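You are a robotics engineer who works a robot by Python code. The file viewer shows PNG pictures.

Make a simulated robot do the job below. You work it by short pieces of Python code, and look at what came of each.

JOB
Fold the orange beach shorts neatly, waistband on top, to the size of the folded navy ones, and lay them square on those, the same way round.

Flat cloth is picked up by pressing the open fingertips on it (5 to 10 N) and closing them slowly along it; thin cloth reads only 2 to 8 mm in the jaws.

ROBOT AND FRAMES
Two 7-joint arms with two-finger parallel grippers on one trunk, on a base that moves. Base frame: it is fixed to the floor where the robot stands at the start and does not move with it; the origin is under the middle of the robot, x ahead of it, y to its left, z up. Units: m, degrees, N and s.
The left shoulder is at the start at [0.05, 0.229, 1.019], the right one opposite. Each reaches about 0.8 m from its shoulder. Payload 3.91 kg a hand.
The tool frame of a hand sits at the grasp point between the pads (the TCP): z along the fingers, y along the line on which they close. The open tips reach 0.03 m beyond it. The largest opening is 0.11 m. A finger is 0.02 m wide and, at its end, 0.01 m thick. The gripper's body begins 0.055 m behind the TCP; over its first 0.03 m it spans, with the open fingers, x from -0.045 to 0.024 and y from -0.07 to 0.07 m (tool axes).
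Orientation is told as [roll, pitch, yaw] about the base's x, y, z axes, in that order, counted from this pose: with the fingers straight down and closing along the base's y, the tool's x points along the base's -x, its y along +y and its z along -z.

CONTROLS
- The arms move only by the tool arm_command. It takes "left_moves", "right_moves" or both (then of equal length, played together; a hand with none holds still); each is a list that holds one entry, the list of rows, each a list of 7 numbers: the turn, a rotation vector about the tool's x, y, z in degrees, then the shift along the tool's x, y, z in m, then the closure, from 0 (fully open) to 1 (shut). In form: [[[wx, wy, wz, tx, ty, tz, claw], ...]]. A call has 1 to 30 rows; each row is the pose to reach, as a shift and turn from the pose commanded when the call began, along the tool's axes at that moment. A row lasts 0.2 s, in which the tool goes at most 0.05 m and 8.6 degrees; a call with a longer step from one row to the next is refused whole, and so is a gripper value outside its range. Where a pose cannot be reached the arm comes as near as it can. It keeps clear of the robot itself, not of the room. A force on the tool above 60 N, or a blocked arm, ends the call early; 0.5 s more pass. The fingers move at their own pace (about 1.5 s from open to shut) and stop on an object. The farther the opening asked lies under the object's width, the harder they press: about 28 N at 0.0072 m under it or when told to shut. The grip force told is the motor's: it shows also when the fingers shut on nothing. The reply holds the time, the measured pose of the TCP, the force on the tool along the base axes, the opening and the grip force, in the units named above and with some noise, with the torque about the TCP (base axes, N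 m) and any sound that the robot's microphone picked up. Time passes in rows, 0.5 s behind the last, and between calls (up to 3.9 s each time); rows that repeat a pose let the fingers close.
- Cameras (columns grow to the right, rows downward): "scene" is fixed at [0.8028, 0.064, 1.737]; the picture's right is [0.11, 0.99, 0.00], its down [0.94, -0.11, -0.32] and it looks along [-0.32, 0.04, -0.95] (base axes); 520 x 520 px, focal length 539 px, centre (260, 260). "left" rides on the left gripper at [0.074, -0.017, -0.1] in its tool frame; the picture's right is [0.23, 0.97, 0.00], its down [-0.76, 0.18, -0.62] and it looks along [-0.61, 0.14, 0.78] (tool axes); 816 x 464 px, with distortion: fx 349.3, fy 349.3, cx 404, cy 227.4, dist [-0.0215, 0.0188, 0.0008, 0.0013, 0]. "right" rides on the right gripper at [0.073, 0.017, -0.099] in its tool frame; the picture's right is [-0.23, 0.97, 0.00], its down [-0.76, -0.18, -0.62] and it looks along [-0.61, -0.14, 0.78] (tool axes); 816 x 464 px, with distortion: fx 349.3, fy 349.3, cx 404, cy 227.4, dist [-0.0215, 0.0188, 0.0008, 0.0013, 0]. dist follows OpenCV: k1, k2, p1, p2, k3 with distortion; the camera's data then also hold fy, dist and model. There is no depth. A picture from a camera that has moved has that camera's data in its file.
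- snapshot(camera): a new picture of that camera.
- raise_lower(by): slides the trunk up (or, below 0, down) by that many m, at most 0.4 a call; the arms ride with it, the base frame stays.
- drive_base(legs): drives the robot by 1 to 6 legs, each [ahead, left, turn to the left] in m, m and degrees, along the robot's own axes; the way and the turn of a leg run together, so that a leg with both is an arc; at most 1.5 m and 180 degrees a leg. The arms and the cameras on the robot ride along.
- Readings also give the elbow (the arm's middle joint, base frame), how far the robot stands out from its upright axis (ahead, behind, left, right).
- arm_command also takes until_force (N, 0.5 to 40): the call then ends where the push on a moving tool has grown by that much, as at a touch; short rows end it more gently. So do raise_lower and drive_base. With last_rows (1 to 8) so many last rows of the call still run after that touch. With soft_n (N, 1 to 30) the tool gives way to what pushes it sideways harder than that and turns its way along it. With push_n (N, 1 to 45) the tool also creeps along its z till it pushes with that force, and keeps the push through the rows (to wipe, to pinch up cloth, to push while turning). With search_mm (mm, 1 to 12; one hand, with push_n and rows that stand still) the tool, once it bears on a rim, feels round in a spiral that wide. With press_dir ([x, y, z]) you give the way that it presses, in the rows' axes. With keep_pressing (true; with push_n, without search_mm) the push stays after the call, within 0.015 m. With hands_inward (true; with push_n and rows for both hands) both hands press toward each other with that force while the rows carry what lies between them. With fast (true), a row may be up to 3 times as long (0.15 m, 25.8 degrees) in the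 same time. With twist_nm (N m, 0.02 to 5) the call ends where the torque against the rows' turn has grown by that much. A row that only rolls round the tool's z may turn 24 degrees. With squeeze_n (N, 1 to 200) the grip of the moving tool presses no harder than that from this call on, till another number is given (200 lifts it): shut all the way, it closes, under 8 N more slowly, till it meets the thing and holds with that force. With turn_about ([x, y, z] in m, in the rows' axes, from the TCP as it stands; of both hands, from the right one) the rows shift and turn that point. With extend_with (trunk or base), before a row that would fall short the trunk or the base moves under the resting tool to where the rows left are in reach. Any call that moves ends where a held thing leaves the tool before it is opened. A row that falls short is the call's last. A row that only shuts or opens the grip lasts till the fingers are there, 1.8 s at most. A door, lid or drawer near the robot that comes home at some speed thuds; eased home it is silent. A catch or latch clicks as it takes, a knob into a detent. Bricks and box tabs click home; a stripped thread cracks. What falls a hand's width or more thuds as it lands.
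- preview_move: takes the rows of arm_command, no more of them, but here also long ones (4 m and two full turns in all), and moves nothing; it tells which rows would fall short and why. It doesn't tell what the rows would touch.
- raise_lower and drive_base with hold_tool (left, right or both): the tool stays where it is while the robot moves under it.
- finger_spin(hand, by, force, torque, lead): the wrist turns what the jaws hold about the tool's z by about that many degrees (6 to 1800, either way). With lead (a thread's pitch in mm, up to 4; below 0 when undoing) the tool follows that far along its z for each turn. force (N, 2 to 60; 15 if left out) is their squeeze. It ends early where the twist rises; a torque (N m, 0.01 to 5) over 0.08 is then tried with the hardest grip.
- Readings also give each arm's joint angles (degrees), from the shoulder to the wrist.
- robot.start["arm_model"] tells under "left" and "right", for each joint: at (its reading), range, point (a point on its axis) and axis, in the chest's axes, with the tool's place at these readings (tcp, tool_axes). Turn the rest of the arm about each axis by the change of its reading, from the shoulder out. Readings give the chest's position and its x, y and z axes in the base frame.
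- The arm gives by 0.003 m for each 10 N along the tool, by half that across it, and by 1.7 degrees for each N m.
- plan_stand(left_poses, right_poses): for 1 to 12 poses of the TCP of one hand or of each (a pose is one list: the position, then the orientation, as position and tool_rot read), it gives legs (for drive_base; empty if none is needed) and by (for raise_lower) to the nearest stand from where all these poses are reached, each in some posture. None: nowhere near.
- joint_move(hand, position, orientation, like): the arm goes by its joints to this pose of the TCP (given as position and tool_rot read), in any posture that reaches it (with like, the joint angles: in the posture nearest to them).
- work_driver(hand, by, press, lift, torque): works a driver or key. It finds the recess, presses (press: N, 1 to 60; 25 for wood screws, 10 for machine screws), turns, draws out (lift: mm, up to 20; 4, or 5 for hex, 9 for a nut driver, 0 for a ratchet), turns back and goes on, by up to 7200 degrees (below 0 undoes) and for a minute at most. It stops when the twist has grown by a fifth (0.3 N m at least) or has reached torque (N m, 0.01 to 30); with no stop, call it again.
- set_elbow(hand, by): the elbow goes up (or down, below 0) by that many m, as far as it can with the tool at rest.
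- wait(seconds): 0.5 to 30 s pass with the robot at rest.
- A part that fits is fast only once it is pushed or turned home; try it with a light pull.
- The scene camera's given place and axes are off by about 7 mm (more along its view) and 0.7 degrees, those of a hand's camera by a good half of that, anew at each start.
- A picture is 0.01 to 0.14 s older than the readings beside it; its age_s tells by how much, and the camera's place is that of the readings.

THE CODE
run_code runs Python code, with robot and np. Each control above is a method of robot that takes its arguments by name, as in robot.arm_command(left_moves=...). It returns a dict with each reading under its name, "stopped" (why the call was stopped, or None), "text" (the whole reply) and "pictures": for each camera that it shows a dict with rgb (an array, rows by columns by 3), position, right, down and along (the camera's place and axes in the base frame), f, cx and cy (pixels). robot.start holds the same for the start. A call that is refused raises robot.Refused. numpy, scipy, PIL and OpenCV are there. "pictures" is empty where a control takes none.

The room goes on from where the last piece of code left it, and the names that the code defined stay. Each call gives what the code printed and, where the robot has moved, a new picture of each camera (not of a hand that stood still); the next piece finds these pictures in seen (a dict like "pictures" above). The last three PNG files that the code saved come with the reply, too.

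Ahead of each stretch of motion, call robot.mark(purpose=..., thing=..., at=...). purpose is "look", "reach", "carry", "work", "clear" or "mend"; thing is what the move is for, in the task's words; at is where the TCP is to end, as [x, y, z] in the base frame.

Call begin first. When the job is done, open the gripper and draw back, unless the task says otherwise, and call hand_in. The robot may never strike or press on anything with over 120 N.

Request:
begin()

```text
The code runs in /workdir/runs/start0.
time_s: 0.0
left_position: [0.4855, 0.2741, 1.0536]
left_tool_rot: [-0.1, -0.5, 0.1]
left_wrist_force: [0.0, 0.0, 0.0]
left_ft_torque: [0.0, 0.0, 0.0]
left_gripper_width: 0.11
left_grasp_force: 0.0
left_joint angles: [135.8, 41.4, -119.6, 80.8, -58.4, 98.2, -146.9]
left_elbow: [0.2271, 0.4211, 1.187]
right_position: [0.2786, -0.0767, 1.1145]
right_tool_rot: [0.2, -0.4, -0.1]
right_wrist_force: [0.0, 0.0, 0.0]
right_ft_torque: [0.0, 0.0, 0.0]
right_gripper_width: 0.11
right_grasp_force: 0.1
right_joint angles: [146.2, 29.6, -95.5, 107.1, -37.1, 97.0, -101.4]
right_elbow: [0.2068, -0.365, 1.2502]
trunk travel left (down, up): [-0.239, 0.264]
robot x, y, heading: [0.0001, -0.0008, 0.1]
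stands out: [0.53, 0.3, 0.5, 0.42]
chest position: [-0.0001, 0.0, 1.0195]
chest axes: [[1.0, 0.0, 0.0], [0.0, 1.0, 0.0], [0.0, 0.0, 1.0]]
at 0 s; pictures: scene, right, left
```

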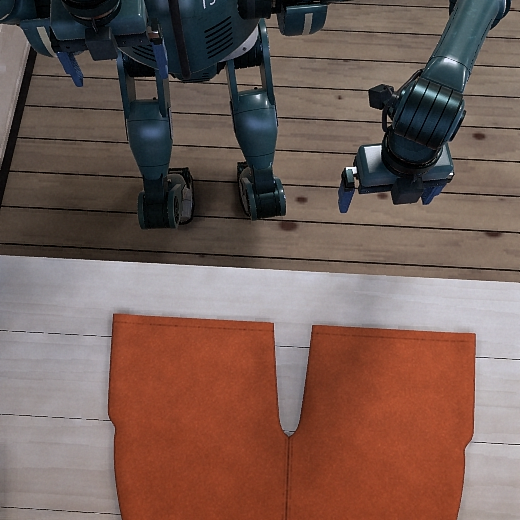

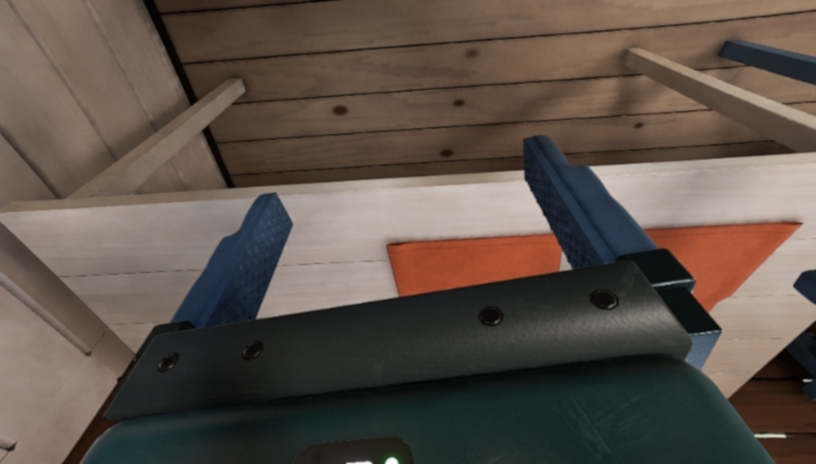

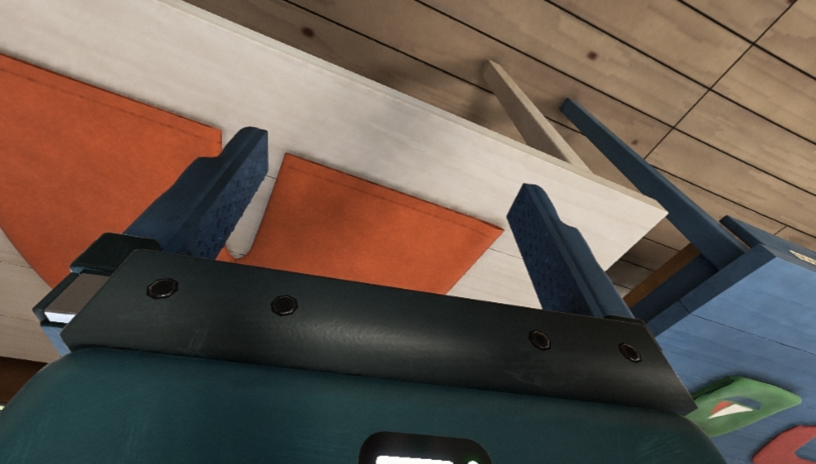

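```python
import numpy as np, cv2, json
from PIL import Image
s=robot.start
for k,v in s.items():
    if k not in('pictures','arm_model'): print(k,v)
print(s['arm_model'])
for k,p in s['pictures'].items():
    print(k,{a:b for a,b in p.items() if a!='rgb'})
    Image.fromarray(p['rgb']).resize((p['rgb'].shape[1]*2,p['rgb'].shape[0]*2),Image.LANCZOS).save(f'{k}0.png')
```

```text
stopped None
text time_s: 0.0
left_position: [0.4855, 0.2741, 1.0536]
left_tool_rot: [-0.1, -0.5, 0.1]
left_wrist_force: [0.0, 0.0, 0.0]
left_ft_torque: [0.0, 0.0, 0.0]
left_gripper_width: 0.11
left_grasp_force: 0.0
left_joint angles: [135.8, 41.4, -119.6, 80.8, -58.4, 98.2, -146.9]
left_elbow: [0.2271, 0.4211, 1.187]
right_position: [0.2786, -0.0767, 1.1145]
right_tool_rot: [0.2, -0.4, -0.1]
right_wrist_force: [0.0, 0.0, 0.0]
right_ft_torque: [0.0, 0.0, 0.0]
right_gripper_width: 0.11
right_grasp_force: 0.1
right_joint angles: [146.2, 29.6, -95.5, 107.1, -37.1, 97.0, -101.4]
right_elbow: [0.2068, -0.365, 1.2502]
trunk travel left (down, up): [-0.239, 0.264]
robot x, y, heading: [0.0001, -0.0008, 0.1]
stands out: [0.53, 0.3, 0.5, 0.42]
chest position: [-0.0001, 0.0, 1.0195]
chest axes: [[1.0, 0.0, 0.0], [0.0, 1.0, 0.0], [0.0, 0.0, 1.0]]
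time_s 0.0
left_position [0.4855, 0.2741, 1.0536]
left_tool_rot [-0.1, -0.5, 0.1]
left_wrist_force [0.0, 0.0, 0.0]
left_ft_torque [0.0, 0.0, 0.0]
left_gripper_width 0.11
left_grasp_force 0.0
left_joint angles [135.8, 41.4, -119.6, 80.8, -58.4, 98.2, -146.9]
left_elbow [0.2271, 0.4211, 1.187]
right_position [0.2786, -0.0767, 1.1145]
right_tool_rot [0.2, -0.4, -0.1]
right_wrist_force [0.0, 0.0, 0.0]
right_ft_torque [0.0, 0.0, 0.0]
right_gripper_width 0.11
right_grasp_force 0.1
right_joint angles [146.2, 29.6, -95.5, 107.1, -37.1, 97.0, -101.4]
right_elbow [0.2068, -0.365, 1.2502]
trunk travel left (down, up) [-0.239, 0.264]
robot x, y, heading [0.0001, -0.0008, 0.1]
stands out [0.53, 0.3, 0.5, 0.42]
chest position [-0.0001, 0.0, 1.0195]
chest axes [[1.0, 0.0, 0.0], [0.0, 1.0, 0.0], [0.0, 0.0, 1.0]]
{'left': {'at': [135.81, 41.39, -119.63, 80.85, -58.43, 98.23, -146.93], 'range': [[-66.0, 170.0], [-23.0, 147.0], [-147.0, 147.0], [2.0, 144.0], [-164.0, 164.0], [-115.0, 115.0], [-172.0, 172.0]], 'point': [[0.05, 0.1646, 0.0], [0.05, 0.229, 0.0], [0.0986, 0.2905, 0.05], [0.2272, 0.4209, 0.1681], [0.3147, 0.3844, 0.1931], [0.4837, 0.2745, 0.2242], [0.4843, 0.2744, 0.1692]], 'axis': [[0.0, -1.0, 0.0], [-0.717, 0.0, 0.6971], [-0.523, -0.6612, -0.5379], [0.3954, 0.3709, -0.8403], [-0.8287, 0.5386, -0.1522], [0.5446, 0.8387, 0.0033], [-0.0095, 0.0022, 1.0]], 'slides': [False, False, False, False, False, False, False], 'tcp': [0.4855, 0.274, 0.0342], 'tool_axes': [[-1.0, -0.0013, -0.0095], [-0.0013, 1.0, -0.0023], [0.0095, -0.0022, -1.0]]}, 'right': {'at': [146.2, 29.62, -95.54, 107.05, -37.11, 97.01, -101.41], 'range': [[-66.0, 170.0], [-23.0, 147.0], [-147.0, 147.0], [2.0, 144.0], [-164.0, 164.0], [-115.0, 115.0], [-172.0, 172.0]], 'point': [[0.05, -0.1646, 0.0], [0.05, -0.229, 0.0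], [0.095, -0.275, 0.0672], [0.207, -0.3649, 0.2311], [0.2372, -0.2759, 0.2592], [0.2773, -0.0776, 0.2852], [0.2777, -0.0774, 0.2302]], 'axis': [[0.0, -1.0, 0.0], [0.831, 0.0, -0.5563], [0.4836, -0.4942, 0.7224], [-0.8006, 0.084, 0.5933], [0.1965, 0.9722, 0.1275], [-0.98, 0.1989, -0.0063], [0.0073, 0.0041, -1.0]], 'slides': [False, False, False, False, False, False, False], 'tcp': [0.2787, -0.0768, 0.0952], 'tool_axes': [[-1.0, 0.0011, -0.0073], [0.0011, 1.0, 0.0041], [0.0073, 0.0041, -1.0]]}}
scene {'position': array([0.8028, 0.064 , 1.737 ]), 'right': array([0.1129, 0.9936, 0.    ]), 'down': array([ 0.9417, -0.107 , -0.319 ]), 'along': array([-0.3169,  0.036 , -0.9478]), 'f': 539.0, 'cx': 260.0, 'cy': 260.0, 'age_s': 0.09}
right {'position': array([ 0.2047, -0.0612,  1.2138]), 'right': array([0.2266, 0.974 , 0.0067]), 'down': array([ 0.7577, -0.1806,  0.6271]), 'along': array([ 0.6119, -0.1369, -0.779 ]), 'f': 349.3, 'cx': 404.0, 'cy': 227.4, 'fy': 349.3, 'dist': array([-0.0215,  0.0188,  0.0008,  0.0013,  0.    ]), 'model': 'radial', 'age_s': 0.113}
left {'position': array([0.4096, 0.2579, 1.152 ]), 'right': array([-0.2303,  0.9731, -0.003 ]), 'down': array([0.7556, 0.1807, 0.6296]), 'along': array([ 0.6132,  0.1427, -0.7769]), 'f': 349.3, 'cx': 404.0, 'cy': 227.4, 'fy': 349.3, 'dist': array([-0.0215,  0.0188,  0.0008,  0.0013,  0.    ]), 'model': 'radial', 'age_s': 0.097}
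at 0 s; pictures: scene0.png, right0.png, left0.png
```

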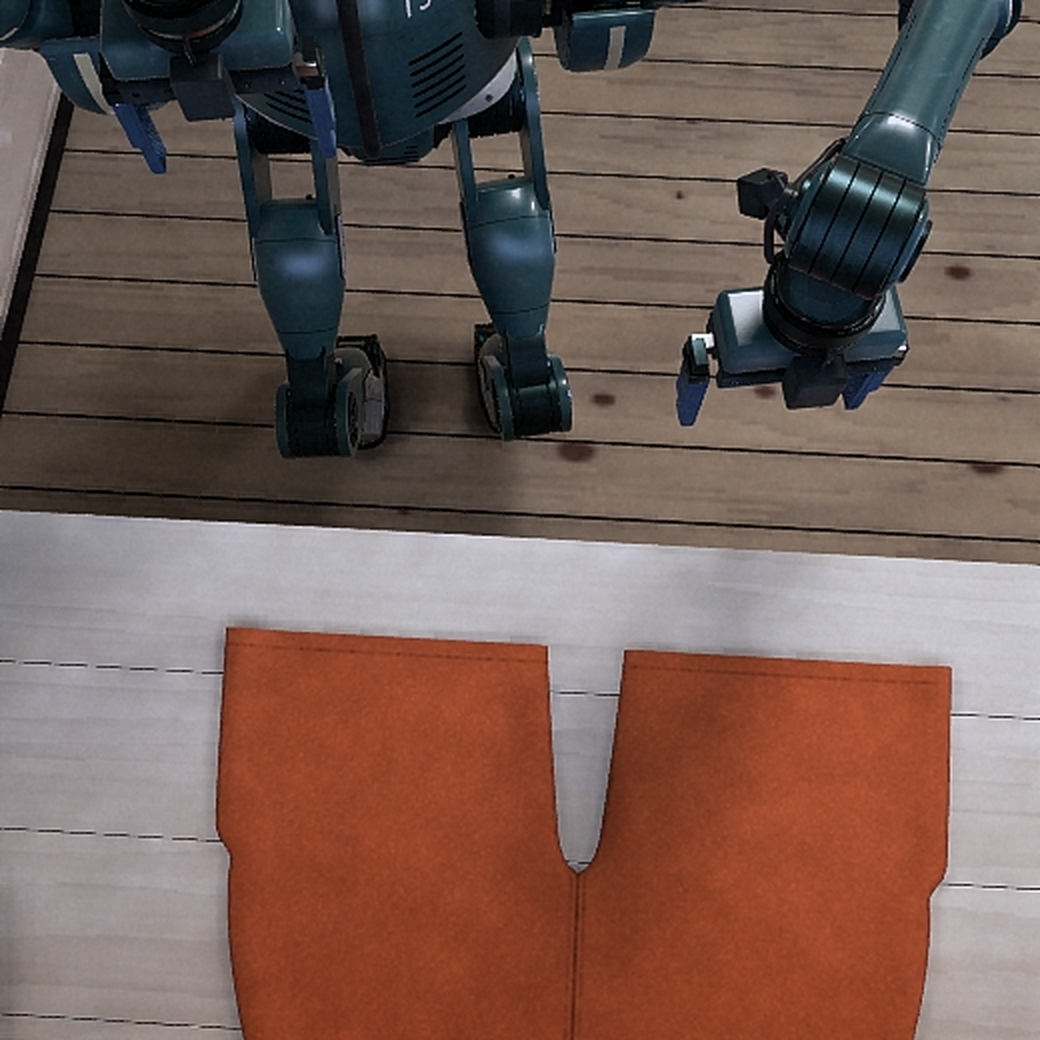

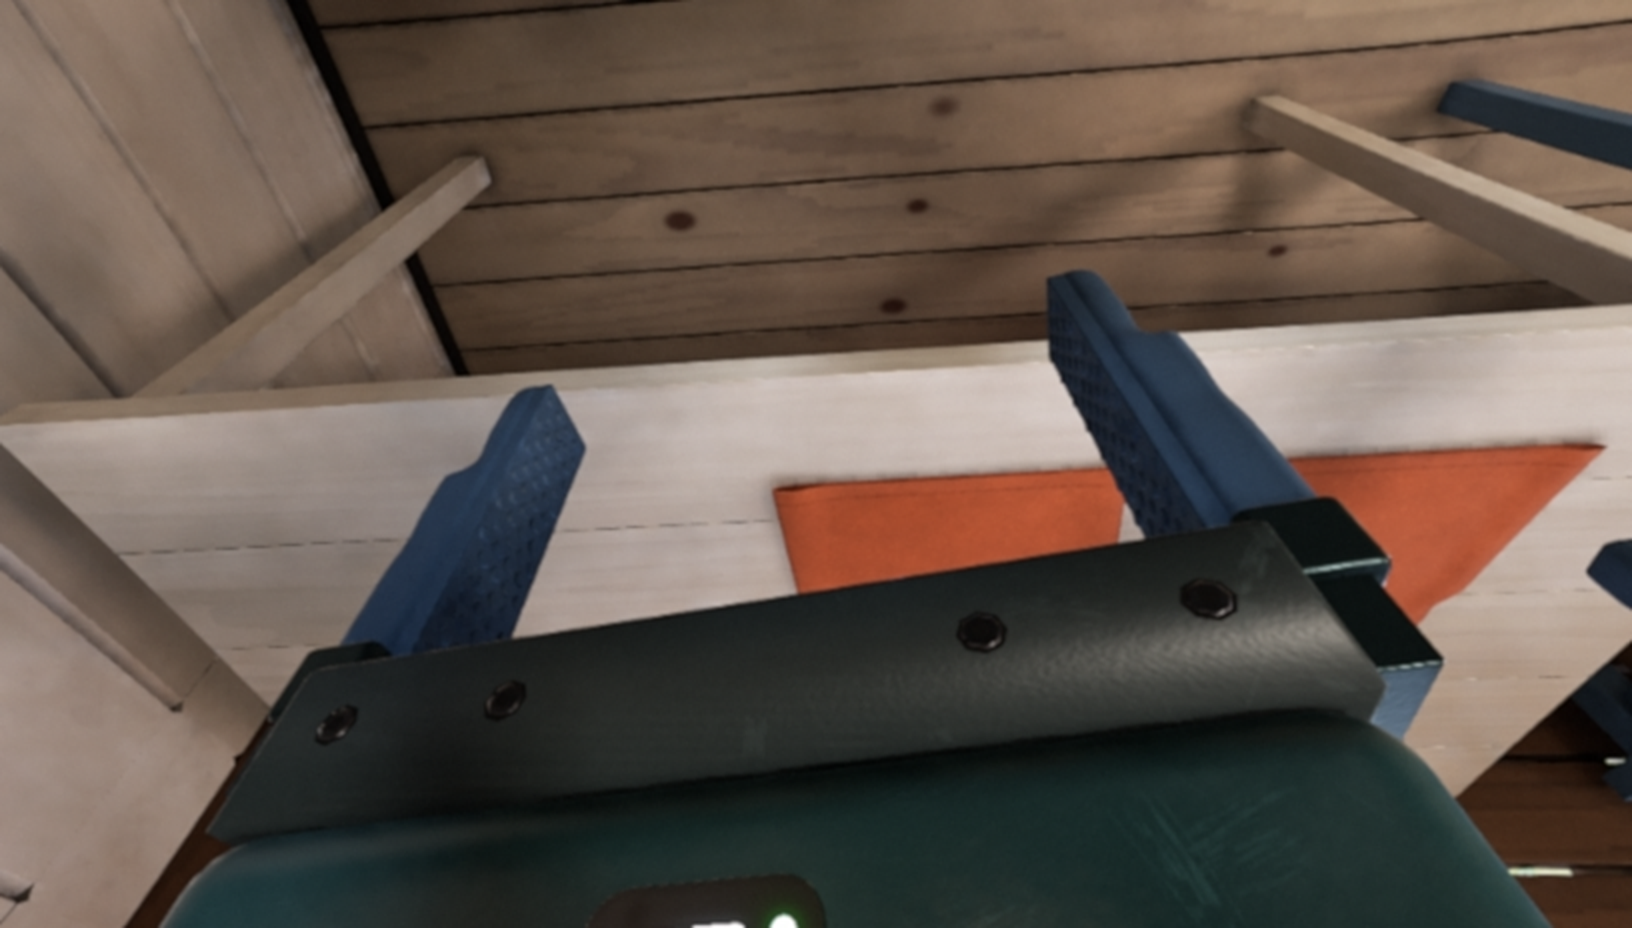

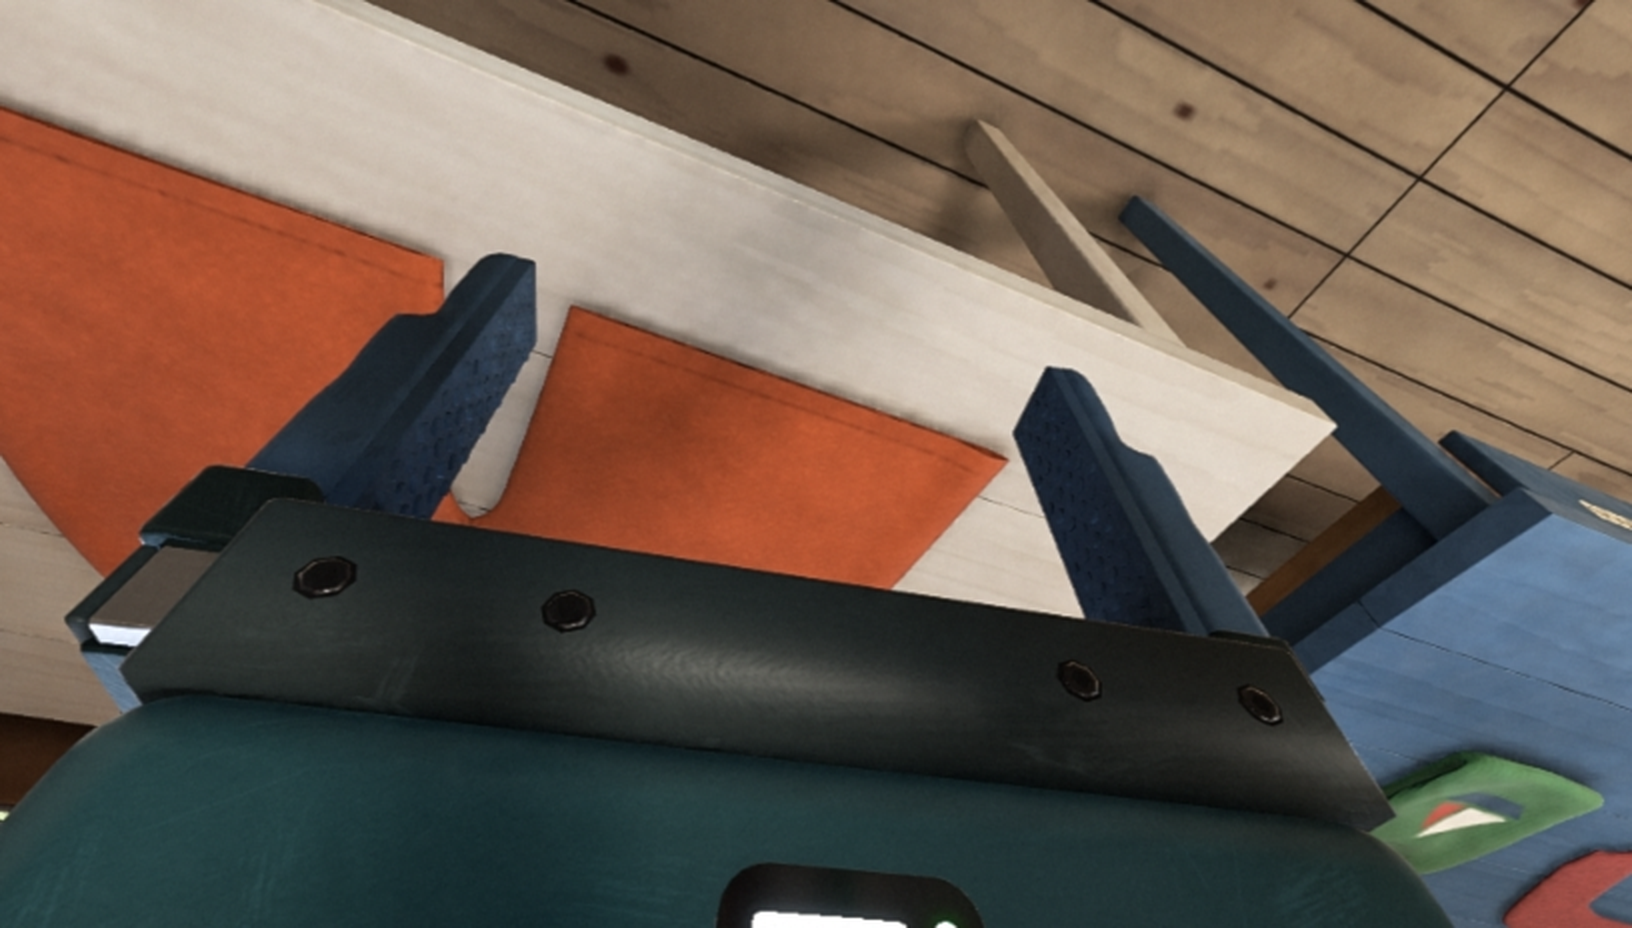

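```python
from scipy.spatial.transform import Rotation as Rot
def ray(p,u,v):
    if 'dist' in p:
        K=np.array([[p['f'],0,p['cx']],[0,p.get('fy',p['f']),p['cy']],[0,0,1.]])
        x,y=cv2.undistortPoints(np.array([[[u,v]]],float),K,np.array(p['dist'],float))[0,0]
    else: x,y=(u-p['cx'])/p['f'],(v-p['cy'])/p['f']
    d=np.array(p['along'])+x*np.array(p['right'])+y*np.array(p['down'])
    return np.array(p['position'],float),d/np.linalg.norm(d)
def onz(p,u,v,z):
    o,d=ray(p,u,v); return o+d*(z-o[2])/d[2]
def tri(obs):
    A=np.zeros((3,3));b=np.zeros(3);rs=[]
    for p,u,v in obs:
        o,d=ray(p,u,v);M=np.eye(3)-np.outer(d,d);A+=M;b+=M@o;rs.append((o,d))
    X=np.linalg.solve(A,b)
    return X,[round(float(np.linalg.norm(np.cross(X-o,d))),4) for o,d in rs]
def proj(p,X):
    X=np.atleast_2d(np.array(X,float))-np.array(p['position'])
    c=np.stack([X@np.array(p['right']),X@np.array(p['down']),X@np.array(p['along'])],1)
    x=c[:,0]/c[:,2];y=c[:,1]/c[:,2]
    if 'dist' in p:
        k1,k2,p1,p2,k3=p['dist'];r2=x*x+y*y;g=1+k1*r2+k2*r2*r2
        x,y=x*g+2*p1*x*y+p2*(r2+2*x*x),y*g+p1*(r2+2*y*y)+2*p2*x*y
    return np.stack([p['f']*x+p['cx'],p.get('fy',p['f'])*y+p['cy']],1)
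P0=s['pictures'];S,L,R=P0['scene'],P0['left'],P0['right']
np.set_printoptions(precision=4,suppress=True)
print(tri([(S,113.3,314),(R,387.3,244)]))
print(tri([(S,273.5,323),(L,221,130)]))
print(tri([(S,312.3,325),(L,285.3,153)]))
print(tri([(S,475.3,333.5),(L,503.3,230),(R,802,223.5)]))
print(tri([(S,289,436),(L,236,259.5)]))
for z in (0.75,):
    for nm,(u,v) in dict(te1=(0,255),te2=(520,282),b1=(122,520),b2=(457,520),b3=(287,520),sh=(0,470)).items(): print(nm,onz(S,u,v,z))
    print('tcorner L',onz(L,667,213,z),'tcorner R',onz(R,0,212,z),onz(R,135,360,z),'far',onz(R,730,397,z),onz(R,815,322,z),onz(L,0,357,z),onz(L,48,363,z))
print('legs',onz(R,240,86,0),onz(R,630,58,0),onz(L,488,66,0),onz(L,565,103,0))
print('wall',onz(R,150,0,0),onz(R,232,186,0),onz(S,0,200,0),onz(S,32,55,0))
```

```text
(array([ 0.5598, -0.1697,  0.7964]), [0.0015, 0.0015])
(array([0.6057, 0.1059, 0.7991]), [0.005, 0.005])
(array([0.6177, 0.1735, 0.7982]), [0.0047, 0.0047])
(array([0.6667, 0.4577, 0.7944]), [0.0037, 0.0046, 0.001])
(array([0.7984, 0.1092, 0.8022]), [0.0035, 0.0035])
te1 [ 0.4057 -0.398   0.75  ]
te2 [0.5727 0.5888 0.75  ]
b1 [ 0.9    -0.1779  0.75  ]
b2 [0.9628 0.3754 0.75  ]
b3 [0.9309 0.0946 0.75  ]
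sh [ 0.7987 -0.3825  0.75  ]
tcorner L [0.613  0.6922 0.75  ] tcorner R [ 0.3844 -0.7753  0.75  ] [ 0.822  -0.8802  0.75  ] far [1.3792 0.6119 0.75  ] [1.0321 0.666  0.75  ] [ 1.267  -0.4179  0.75  ] [ 1.2756 -0.335   0.75  ]
legs [ 0.4331 -0.6743  0.    ] [0.642  0.5945 0.    ] [0.6322 0.5739 0.    ] [0.6806 0.8641 0.    ]
wall [ 0.1528 -0.805   0.    ] [ 0.784  -0.9081  0.    ] [-0.1039 -0.7573  0.    ] [-0.7163 -0.6581  0.    ]
at 0 s; pictures: none, as the robot has not moved
```

```python
def topdown(p,z,x0=0.2,x1=1.5,y0=-1.0,y1=1.2,res=0.002,grid=0.1):
    xs=np.arange(x1,x0,-res);ys=np.arange(y1,y0,-res)
    X,Y=np.meshgrid(xs,ys,indexing='ij')
    P=np.stack([X.ravel(),Y.ravel(),np.full(X.size,z)],1)
    c=(P-np.array(p['position']))
    dep=c@np.array(p['along'])
    uv=proj(p,P)
    rr=np.hypot(c@np.array(p['right']),c@np.array(p['down']))/np.maximum(dep,1e-6)
    uv[(dep<0.01)|(rr>1.6)]=-10
    im=cv2.remap(p['rgb'],uv[:,0].reshape(X.shape).astype('f4'),uv[:,1].reshape(X.shape).astype('f4'),cv2.INTER_CUBIC)
    if grid:
        for x in np.arange(np.ceil(x0/grid)*grid,x1,grid):
            r=int(round((x1-x)/res));cv2.line(im,(0,r),(8,r),(255,255,0),1);cv2.putText(im,f'{x:.2f}',(10,r+4),0,0.4,(255,255,0),1)
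            for y in np.arange(np.ceil(y0/grid)*grid,y1,grid):
                cv2.circle(im,(int(round((y1-y)/res)),r),1,(0,255,255),-1)
        for y in np.arange(np.ceil(y0/grid)*grid,y1,grid):
            cc=int(round((y1-y)/res));cv2.putText(im,f'{y:.2f}',(cc-15,12),0,0.35,(255,255,0),1)
    return im
for k in P0: Image.fromarray(topdown(P0[k],0.796)).save(f'td_{k}.png')
```

```text
at 0 s; pictures: td_scene.png, td_right.png, td_left.png
```

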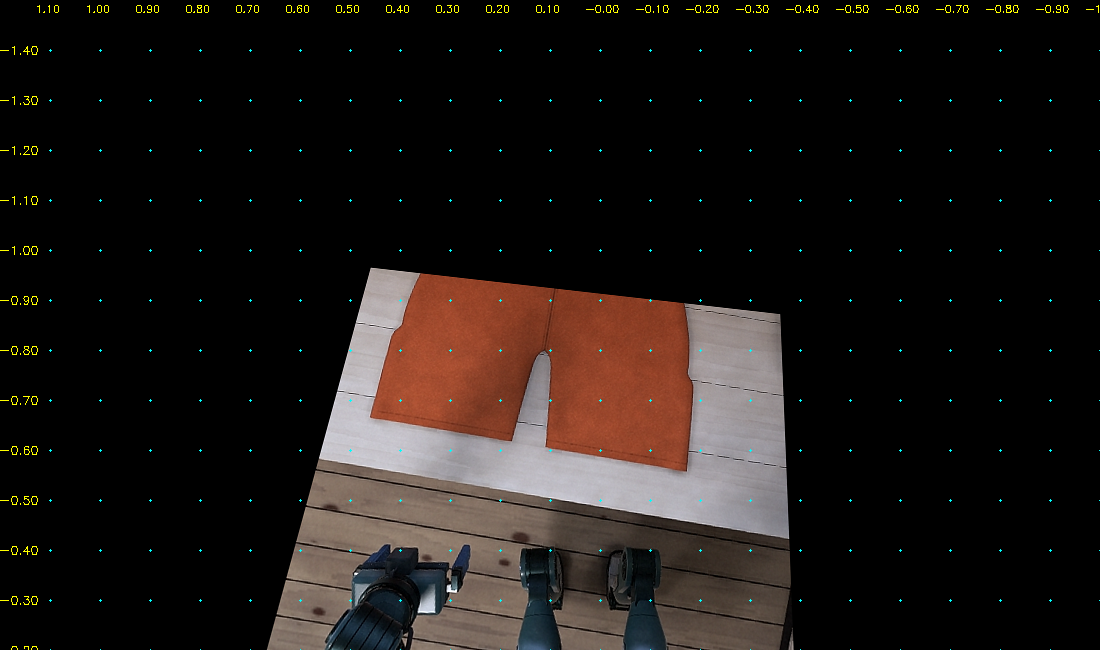

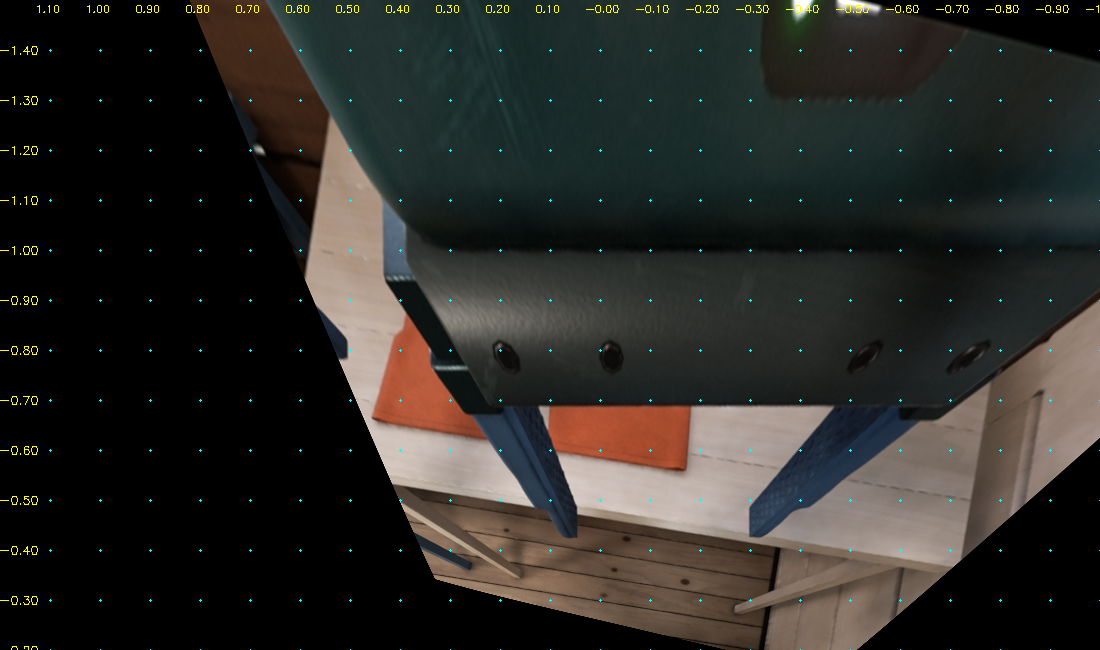

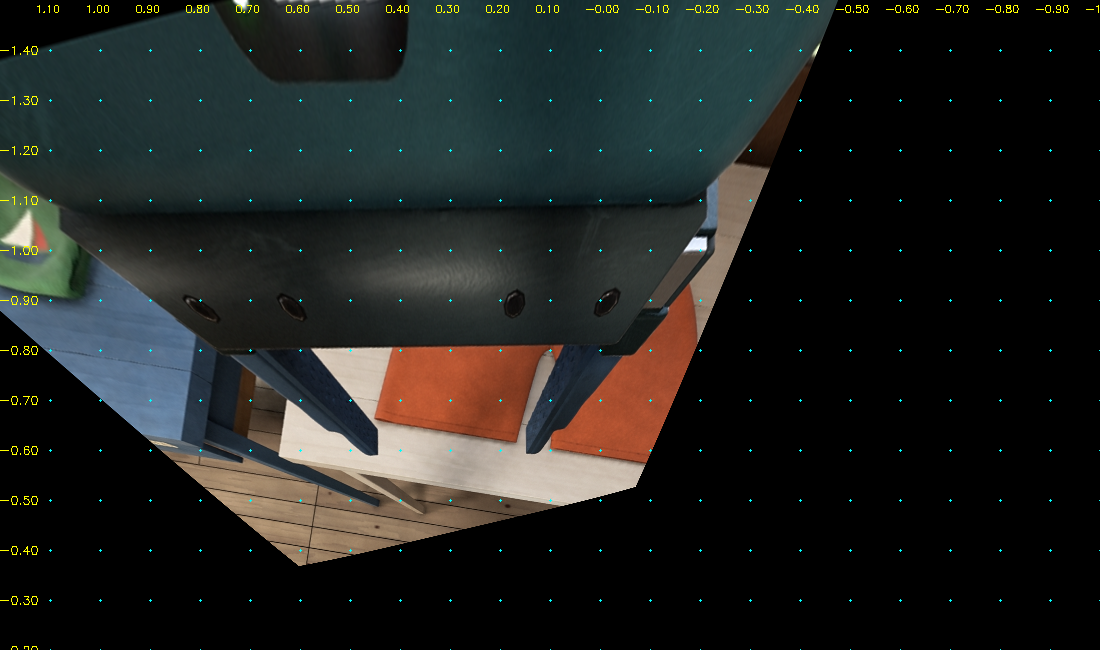

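```python
ZT=0.796
a=onz(S,0,255,ZT);b=onz(S,520,282,ZT);d=b-a;print(a,b,np.degrees(np.arctan2(-d[0],d[1])))
a=onz(S,113.3,314,ZT);b=onz(S,475.3,333.5,ZT);d=b-a;print(a,b,np.degrees(np.arctan2(-d[0],d[1])),np.linalg.norm(d))
for z in (0.7,0.8,0.9,1.0): print('belly',z,onz(S,195,82,z))
for z in (0.3,0.4,0.5): print('knee',z,onz(S,150,135,z),onz(S,255,125,z))
for z in (0.0,0.05): print('toe',z,onz(S,158,228,z),onz(S,265,219,z))
for pitch in (0,-20,-35,-50):
    for x in (0.6,0.7,0.75,0.8,0.85):
        try:
            r=robot.plan_stand(left_poses=[[x,0.229,0.82,0,pitch,0]])
            print(pitch,x,{k:v for k,v in r.items() if k not in('pictures','text')} if r else r)
        except Exception as e: print(pitch,x,e)
```

```text
[ 0.4242 -0.3765  0.796 ] [0.5834 0.5644 0.796 ] -9.601823668176168
[ 0.5595 -0.1715  0.796 ] [0.6667 0.4611 0.796 ] -9.614708391886063 0.641533197978037
belly 0.7 [0.0132 0.0043 0.7   ]
belly 0.8 [0.0893 0.0101 0.8   ]
belly 0.9 [0.1654 0.0158 0.9   ]
belly 1.0 [0.2416 0.0216 1.    ]
knee 0.3 [-0.1154 -0.1695  0.3   ] [-0.1142  0.1527  0.3   ]
knee 0.4 [-0.0515 -0.1532  0.4   ] [-0.0503  0.1465  0.4   ]
knee 0.5 [ 0.0124 -0.137   0.5   ] [0.0135 0.1404 0.5   ]
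toe 0.0 [ 0.0657 -0.2084  0.    ] [0.074  0.1644 0.    ]
toe 0.05 [ 0.0869 -0.2006  0.05  ] [0.095  0.1615 0.05  ]
0 0.6 {'stopped': None, 'legs': [[0.075, 0.0, 0.0]], 'by': 0.0}
0 0.7 {'stopped': None, 'legs': [[0.225, 0.0, 0.0]], 'by': 0.0}
0 0.75 {'stopped': None, 'legs': [[0.225, 0.0, 0.0]], 'by': 0.0}
0 0.8 {'stopped': None, 'legs': [[0.3, 0.0, 0.0]], 'by': 0.0}
0 0.85 {'stopped': None, 'legs': [[0.3, 0.0, 0.0], [0.0, 0.0, -15.0]], 'by': 0.0}
-20 0.6 {'stopped': None, 'legs': [], 'by': 0.0}
-20 0.7 {'stopped': None, 'legs': [[0.15, 0.0, 0.0]], 'by': 0.0}
-20 0.75 {'stopped': None, 'legs': [[0.15, 0.0, 0.0]], 'by': 0.0}
-20 0.8 {'stopped': None, 'legs': [[0.225, 0.0, 0.0]], 'by': 0.0}
-20 0.85 {'stopped': None, 'legs': [[0.3, 0.0, 0.0]], 'by': 0.0}
-35 0.6 {'stopped': None, 'legs': [], 'by': 0.0}
-35 0.7 {'stopped': None, 'legs': [[0.075, 0.0, 0.0]], 'by': 0.0}
-35 0.75 {'stopped': None, 'legs': [[0.15, 0.0, 0.0]], 'by': 0.0}
-35 0.8 {'stopped': None, 'legs': [[0.15, 0.0, 0.0]], 'by': 0.0}
-35 0.85 {'stopped': None, 'legs': [[0.225, 0.0, 0.0]], 'by': 0.0}
-50 0.6 {'stopped': None, 'legs': [], 'by': 0.0}
-50 0.7 {'stopped': None, 'legs': [[0.075, 0.0, 0.0]], 'by': 0.0}
-50 0.75 {'stopped': None, 'legs': [[0.075, 0.0, 0.0]], 'by': 0.0}
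-50 0.8 {'stopped': None, 'legs': [[0.15, 0.0, 0.0]], 'by': 0.0}
-50 0.85 {'stopped': None, 'legs': [[0.225, 0.0, 0.0]], 'by': 0.0}
at 0 s; pictures: scene
```

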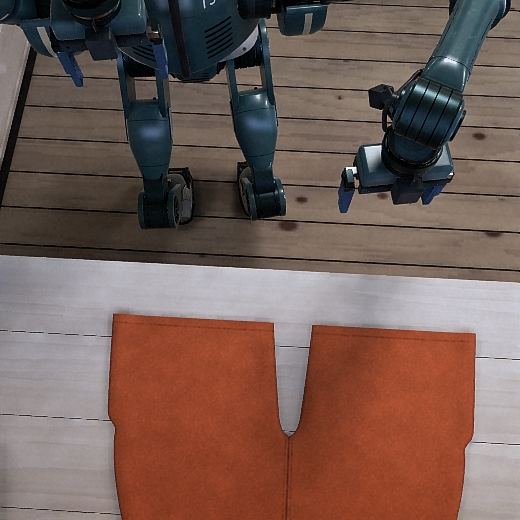

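```python
TH=np.radians(-9.6);U=np.array([np.cos(TH),np.sin(TH),0]);V=np.array([-np.sin(TH),np.cos(TH),0]);Z=np.array([0,0,1.])
def W(u,v,z): return u*U+v*V+z*Z
def T(X): X=np.array(X);return np.array([X@U,X@V,X[2]])
def show(r):
    print(r['text'])
robot.mark(purpose='reach',thing='orange beach shorts',at=[0.8,0.26,1.05])
r=robot.drive_base(legs=[[0.277,0.077,-9.7]])
show(r)
```

```text
time_s: 2.1
left_position: [0.8069, 0.2369, 1.0535]
left_tool_rot: [-0.1, -0.5, -9.9]
left_wrist_force: [0.0, 0.0, -0.1]
left_ft_torque: [-0.01, 0.0, -0.01]
left_gripper_width: 0.11
left_grasp_force: 0.0
left_joint angles: [135.8, 41.4, -119.6, 80.8, -58.4, 98.2, -146.9]
left_elbow: [0.5781, 0.4268, 1.188]
right_position: [0.5422, -0.0725, 1.1147]
right_tool_rot: [0.2, -0.4, -10.1]
right_wrist_force: [0.1, -0.2, 0.4]
right_ft_torque: [0.03, 0.01, 0.0]
right_gripper_width: 0.11
right_grasp_force: 0.0
right_joint angles: [146.2, 29.6, -95.5, 107.0, -37.1, 97.0, -101.4]
right_elbow: [0.422, -0.3441, 1.2498]
trunk travel left (down, up): [-0.239, 0.264]
robot x, y, heading: [0.2802, 0.0508, -10.1]
stands out: [0.53, 0.3, 0.5, 0.42]
chest position: [0.2812, 0.0515, 1.0195]
chest axes: [[0.9848, -0.1739, 0.0001], [0.1739, 0.9848, 0.0002], [-0.0002, -0.0002, 1.0]]
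at 2 s; pictures: scene, right, left
```

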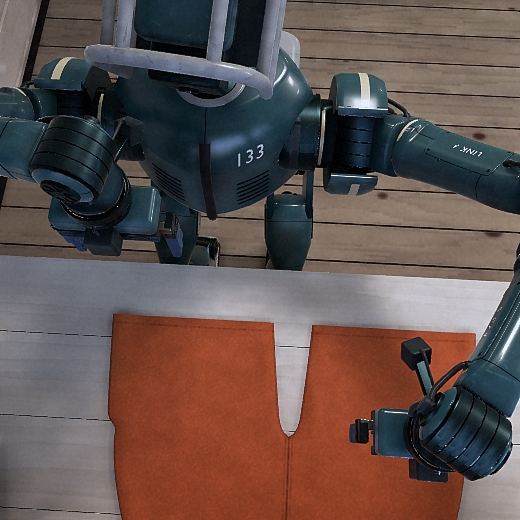

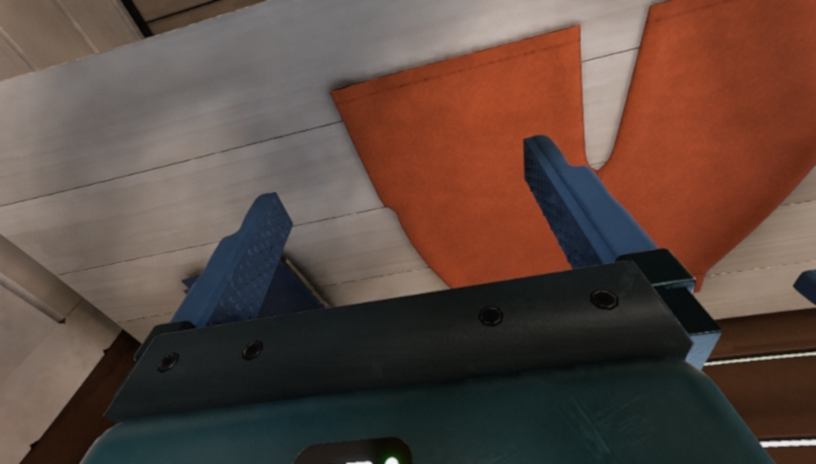

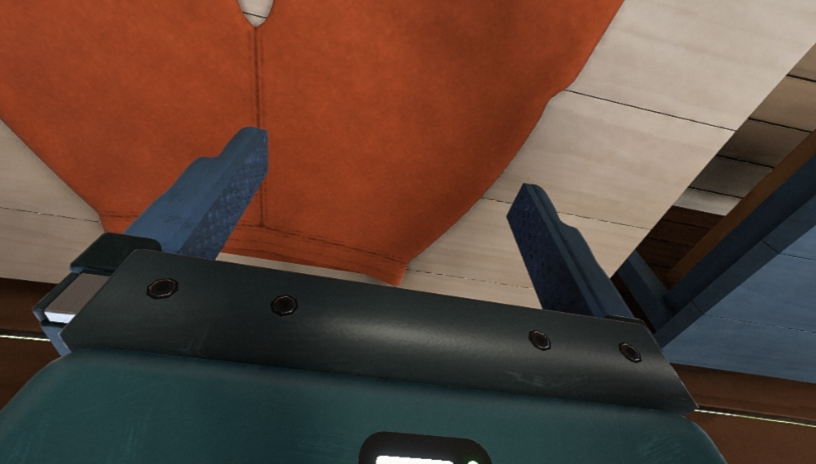

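```python
P1=dict(seen)
def tdT(p,z,u0=0.4,u1=1.3,v0=-0.7,v1=0.8,res=0.0015,grid=0.1):
    us=np.arange(u1,u0,-res);vs=np.arange(v1,v0,-res)
    A,B=np.meshgrid(us,vs,indexing='ij')
    P=A.ravel()[:,None]*U+B.ravel()[:,None]*V+z*Z
    c=(P-np.array(p['position']))
    dep=c@np.array(p['along'])
    uv=proj(p,P)
    rr=np.hypot(c@np.array(p['right']),c@np.array(p['down']))/np.maximum(dep,1e-6)
    uv[(dep<0.01)|(rr>1.6)]=-10
    im=cv2.remap(p['rgb'],uv[:,0].reshape(A.shape).astype('f4'),uv[:,1].reshape(A.shape).astype('f4'),cv2.INTER_CUBIC)
    if grid:
        for x in np.arange(np.ceil(u0/grid)*grid,u1,grid):
            r=int(round((u1-x)/res));cv2.putText(im,f'{x:.2f}',(2,r+4),0,0.4,(255,255,0),1)
            for y in np.arange(np.ceil(v0/grid)*grid,v1,grid):
                cv2.circle(im,(int(round((v1-y)/res)),r),1,(0,255,255),-1)
        for y in np.arange(np.ceil(v0/grid)*grid,v1,grid):
            cc=int(round((v1-y)/res));cv2.putText(im,f'{y:.2f}',(cc-15,12),0,0.35,(255,255,0),1)
    return im
def save(im,n): Image.fromarray(im).save(n)
def crop(p,u0,v0,u1,v1,k=4,gam=1.0):
    im=p['rgb'][v0:v1,u0:u1]
    im=(255*(im/255.)**gam).astype('u1')
    return cv2.resize(im,None,fx=k,fy=k,interpolation=cv2.INTER_CUBIC)
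save(tdT(P1['left'],ZT),'a.png');save(tdT(P1['right'],ZT),'b.png');save(crop(P1['right'],150,220,380,350,5,0.6),'c.png')
```

```text
at 2 s; pictures: a.png, b.png, c.png
```

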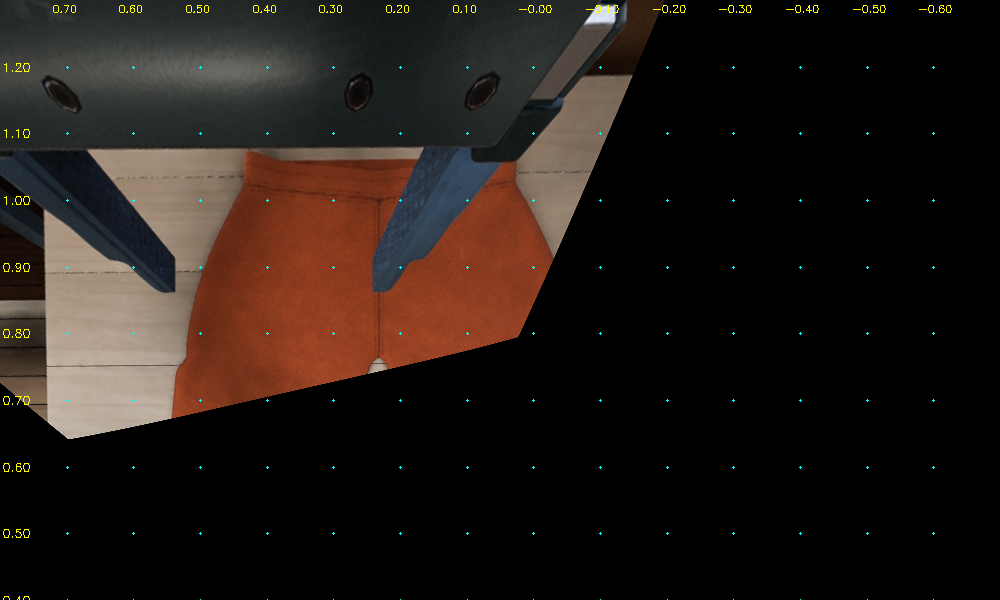

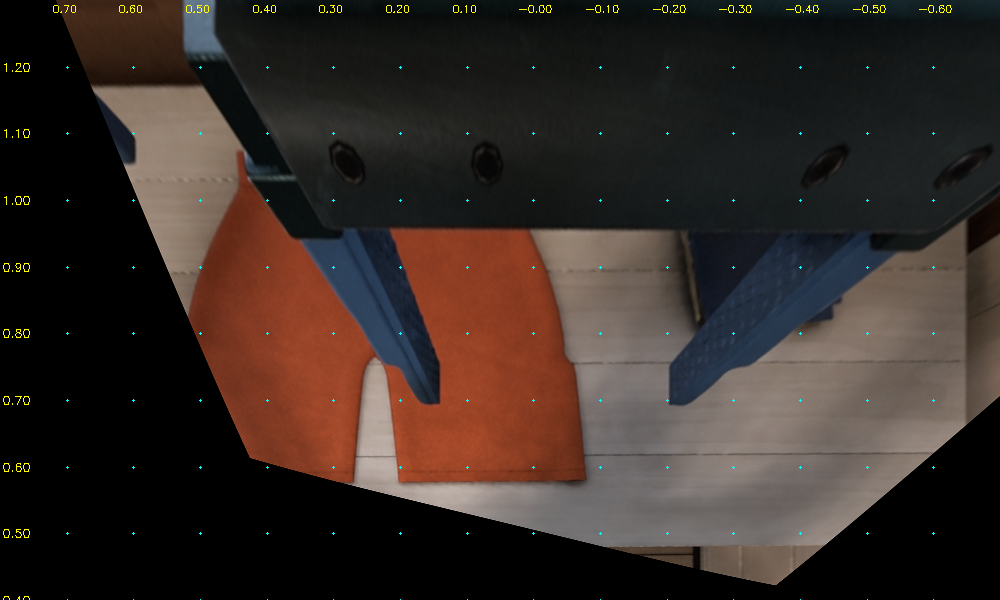

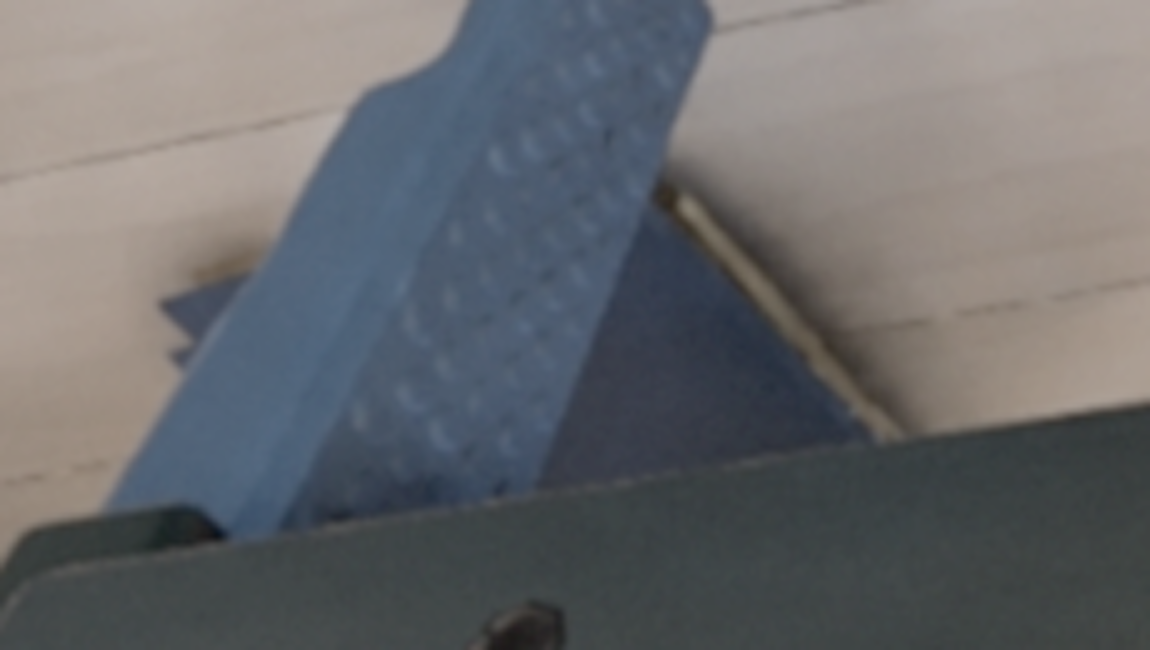

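```python
R0=np.diag([-1.,1,-1])
def RM(rpy): return Rot.from_euler('xyz',rpy,degrees=True).as_matrix()@R0
def RPY(R): return Rot.from_matrix(R@R0).as_euler('xyz',degrees=True)
def RT(roll=0,pitch=0,yaw=0): return RM([roll,pitch,yaw-9.6])
last=r
def pose(h,rd=None):
    rd=rd or last
    return np.array(rd[h+'_position'],float),RM(rd[h+'_tool_rot'])
def rows_from(p0,Rm,poses):
    out=[]
    for p,Rr,c in poses:
        w=Rot.from_matrix(Rm.T@Rr).as_rotvec(degrees=True);t=Rm.T@(np.array(p)-p0)
        out.append([float(x) for x in (*w,*t,c)])
    return out
def slerp(Ra,Rb,t): return Ra@Rot.from_rotvec(t*Rot.from_matrix(Ra.T@Rb).as_rotvec()).as_matrix()
def ease(n,a=0.25):
    t=np.linspace(0,1,401);v=np.minimum(1,np.minimum(t,1-t)/a+0.15);s_=np.r_[0,np.cumsum((v[1:]+v[:-1])/2)];s_/=s_[-1]
    return np.interp(np.arange(1,n+1)/n,t,s_)
def bez(pts,t):
    pts=[np.array(p,float) for p in pts]
    while len(pts)>1: pts=[(1-t)*a+t*b for a,b in zip(pts[:-1],pts[1:])]
    return pts[0]
def path(pts,Ra,Rb,ca,cb,n,rt=1.0):
    ts=np.linspace(0,1,201);Pp=np.array([bez(pts,t) for t in ts]);sl=np.r_[0,np.cumsum(np.linalg.norm(np.diff(Pp,axis=0),axis=1))]
    out=[]
    for e in ease(n):
        t=np.interp(e*sl[-1],sl,ts) if sl[-1]>1e-6 else e
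        k=min(1,e/rt)
        out.append((bez(pts,t),slerp(Ra,Rb,k),ca+(cb-ca)*k))
    return out
def steps(rows):
    a=np.array([[0]*6]+[r_[:6] for r_ in rows]);dt=np.linalg.norm(np.diff(a[:,3:],axis=0),axis=1)
    Rs=Rot.from_rotvec(a[:,:3],degrees=True);dr=np.degrees((Rs[:-1].inv()*Rs[1:]).magnitude())
    return round(dt.max(),4),round(dr.max(),2)
CAM={}
for h in('left','right'):
    p,Rm=pose(h);c=P1[h]
    CAM[h]=(Rm.T@(c['position']-p),Rm.T@c['right'],Rm.T@c['down'],Rm.T@c['along'])
def camat(h,p,Rm):
    c=dict(P1[h]);a=CAM[h];c['position']=p+Rm@a[0];c['right']=Rm@a[1];c['down']=Rm@a[2];c['along']=Rm@a[3];return c
box=[W(u,v,0.83) for u,v in((0.78,-0.22),(0.8,-0.48),(1.08,-0.48),(1.08,-0.22))]
tp=W(0.85,-0.34,1.08);tR=RT(0,-8,0)
c=camat('right',tp,tR);im=P1['right']['rgb'].copy();cv2.polylines(im,[proj(c,box).astype('i4')],True,(0,255,0),1);save(im,'a.png')
p,Rm=pose('right')
rows=rows_from(p,Rm,path([p,tp],Rm,tR,0,0,12));print(steps(rows))
print(robot.preview_move(right_moves=[rows])['text'])
```

```text
(np.float64(0.0479), np.float64(0.77))
right hand would fall short: row 11, 12 (row 11: joint 7 at its end (1 is at the shoulder); short by 0.027 m and 0.0 degrees; another posture of the arm reaches the last pose; with extend_with the robot looks for a place from which the rows are in reach)
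at 2 s; pictures: scene, a.png
```

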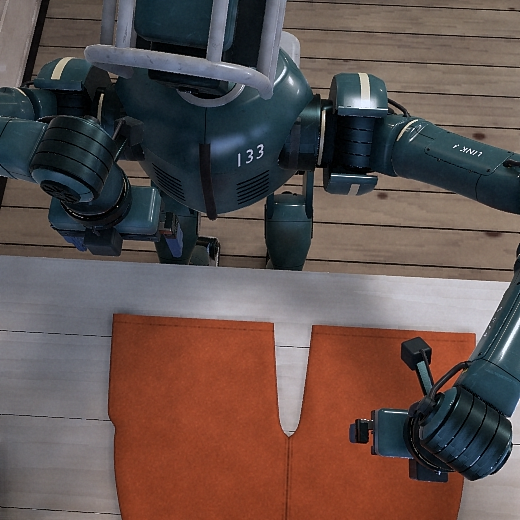

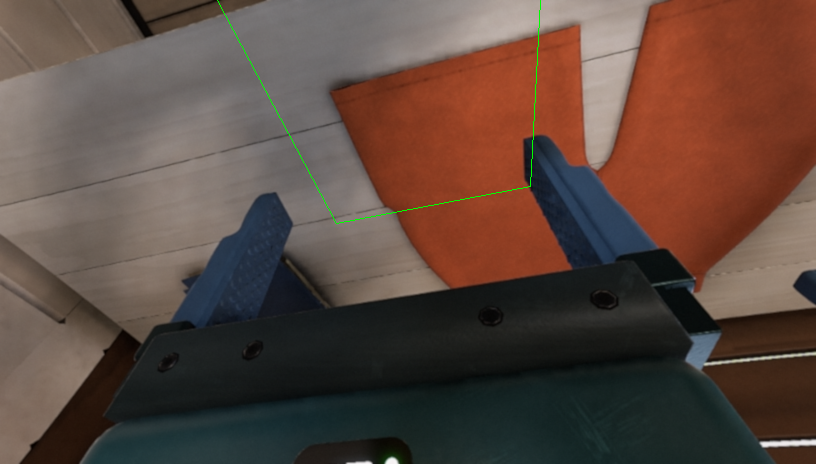

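```python
tp=W(0.78,-0.29,1.07);tR=RT(0,-3,-12)
c=camat('right',tp,tR);im=P1['right']['rgb'].copy();cv2.polylines(im,[proj(c,box).astype('i4')],True,(0,255,0),1);save(im,'a.png')
rows=rows_from(p,Rm,path([p,tp],Rm,tR,0,0,10));print(steps(rows))
print(robot.preview_move(right_moves=[rows])['text'])
```

```text
(np.float64(0.0476), np.float64(1.44))
every row is in reach
at 2 s; pictures: scene, a.png
```

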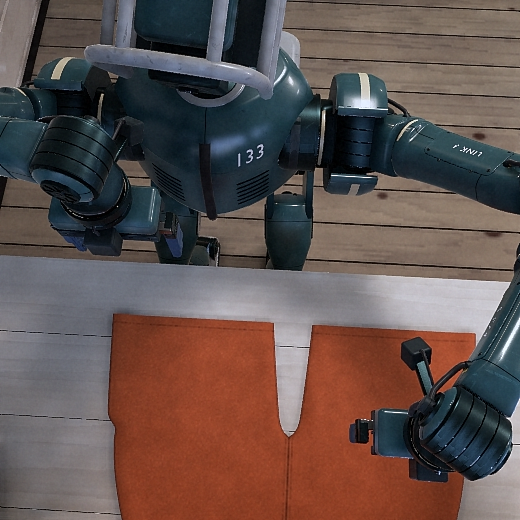

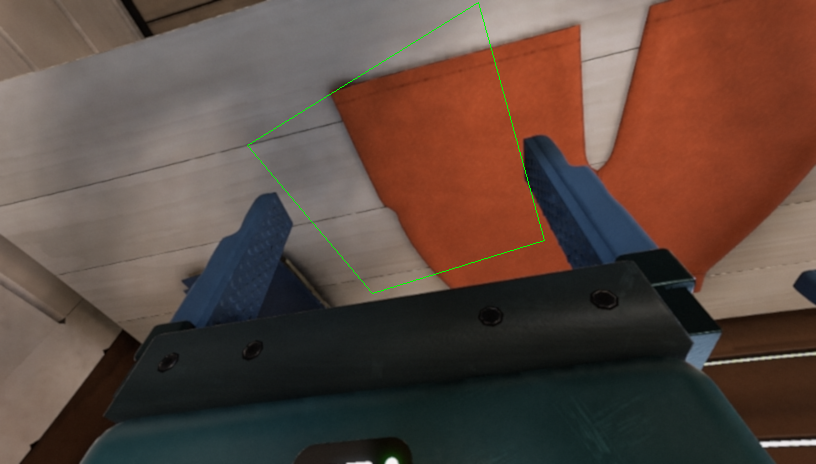

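```python
tp=W(0.785,-0.28,1.07);tR=RT(0,-4,-11)
rows=rows_from(p,Rm,path([p,tp],Rm,tR,0,0,10));print(steps(rows))
robot.mark(purpose='look',thing='folded navy shorts',at=list(tp))
last=robot.arm_command(right_moves=[rows]);show(last)
```

```text
(np.float64(0.047), np.float64(1.36))
time_s: 4.6
left_position: [0.8077, 0.2373, 1.0535]
left_tool_rot: [-0.1, -0.6, -9.9]
left_wrist_force: [-0.1, 0.1, -0.2]
left_ft_torque: [-0.01, -0.02, 0.0]
left_gripper_width: 0.11
left_grasp_force: 0.1
left_joint angles: [135.8, 41.4, -119.6, 80.8, -58.4, 98.3, -146.9]
left_elbow: [0.5789, 0.4269, 1.187]
right_position: [0.728, -0.407, 1.0691]
right_tool_rot: [0.2, -4.0, -20.5]
right_wrist_force: [-0.2, -0.1, 0.3]
right_ft_torque: [0.0, -0.02, 0.0]
right_gripper_width: 0.11
right_grasp_force: 0.1
right_joint angles: [128.3, 46.5, -109.5, 65.5, -71.9, 105.3, -152.2]
right_elbow: [0.4341, -0.4229, 1.1551]
right joints allow a turn about the tool's z of: [330.0, -20.0]
trunk travel left (down, up): [-0.239, 0.264]
robot x, y, heading: [0.2851, 0.0514, -10.0]
stands out: [0.56, 0.3, 0.5, 0.51]
chest position: [0.2816, 0.0518, 1.0193]
chest axes: [[0.9847, -0.174, 0.0], [0.174, 0.9847, -0.0001], [0.0, 0.0001, 1.0]]
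at 5 s; pictures: scene, right
```

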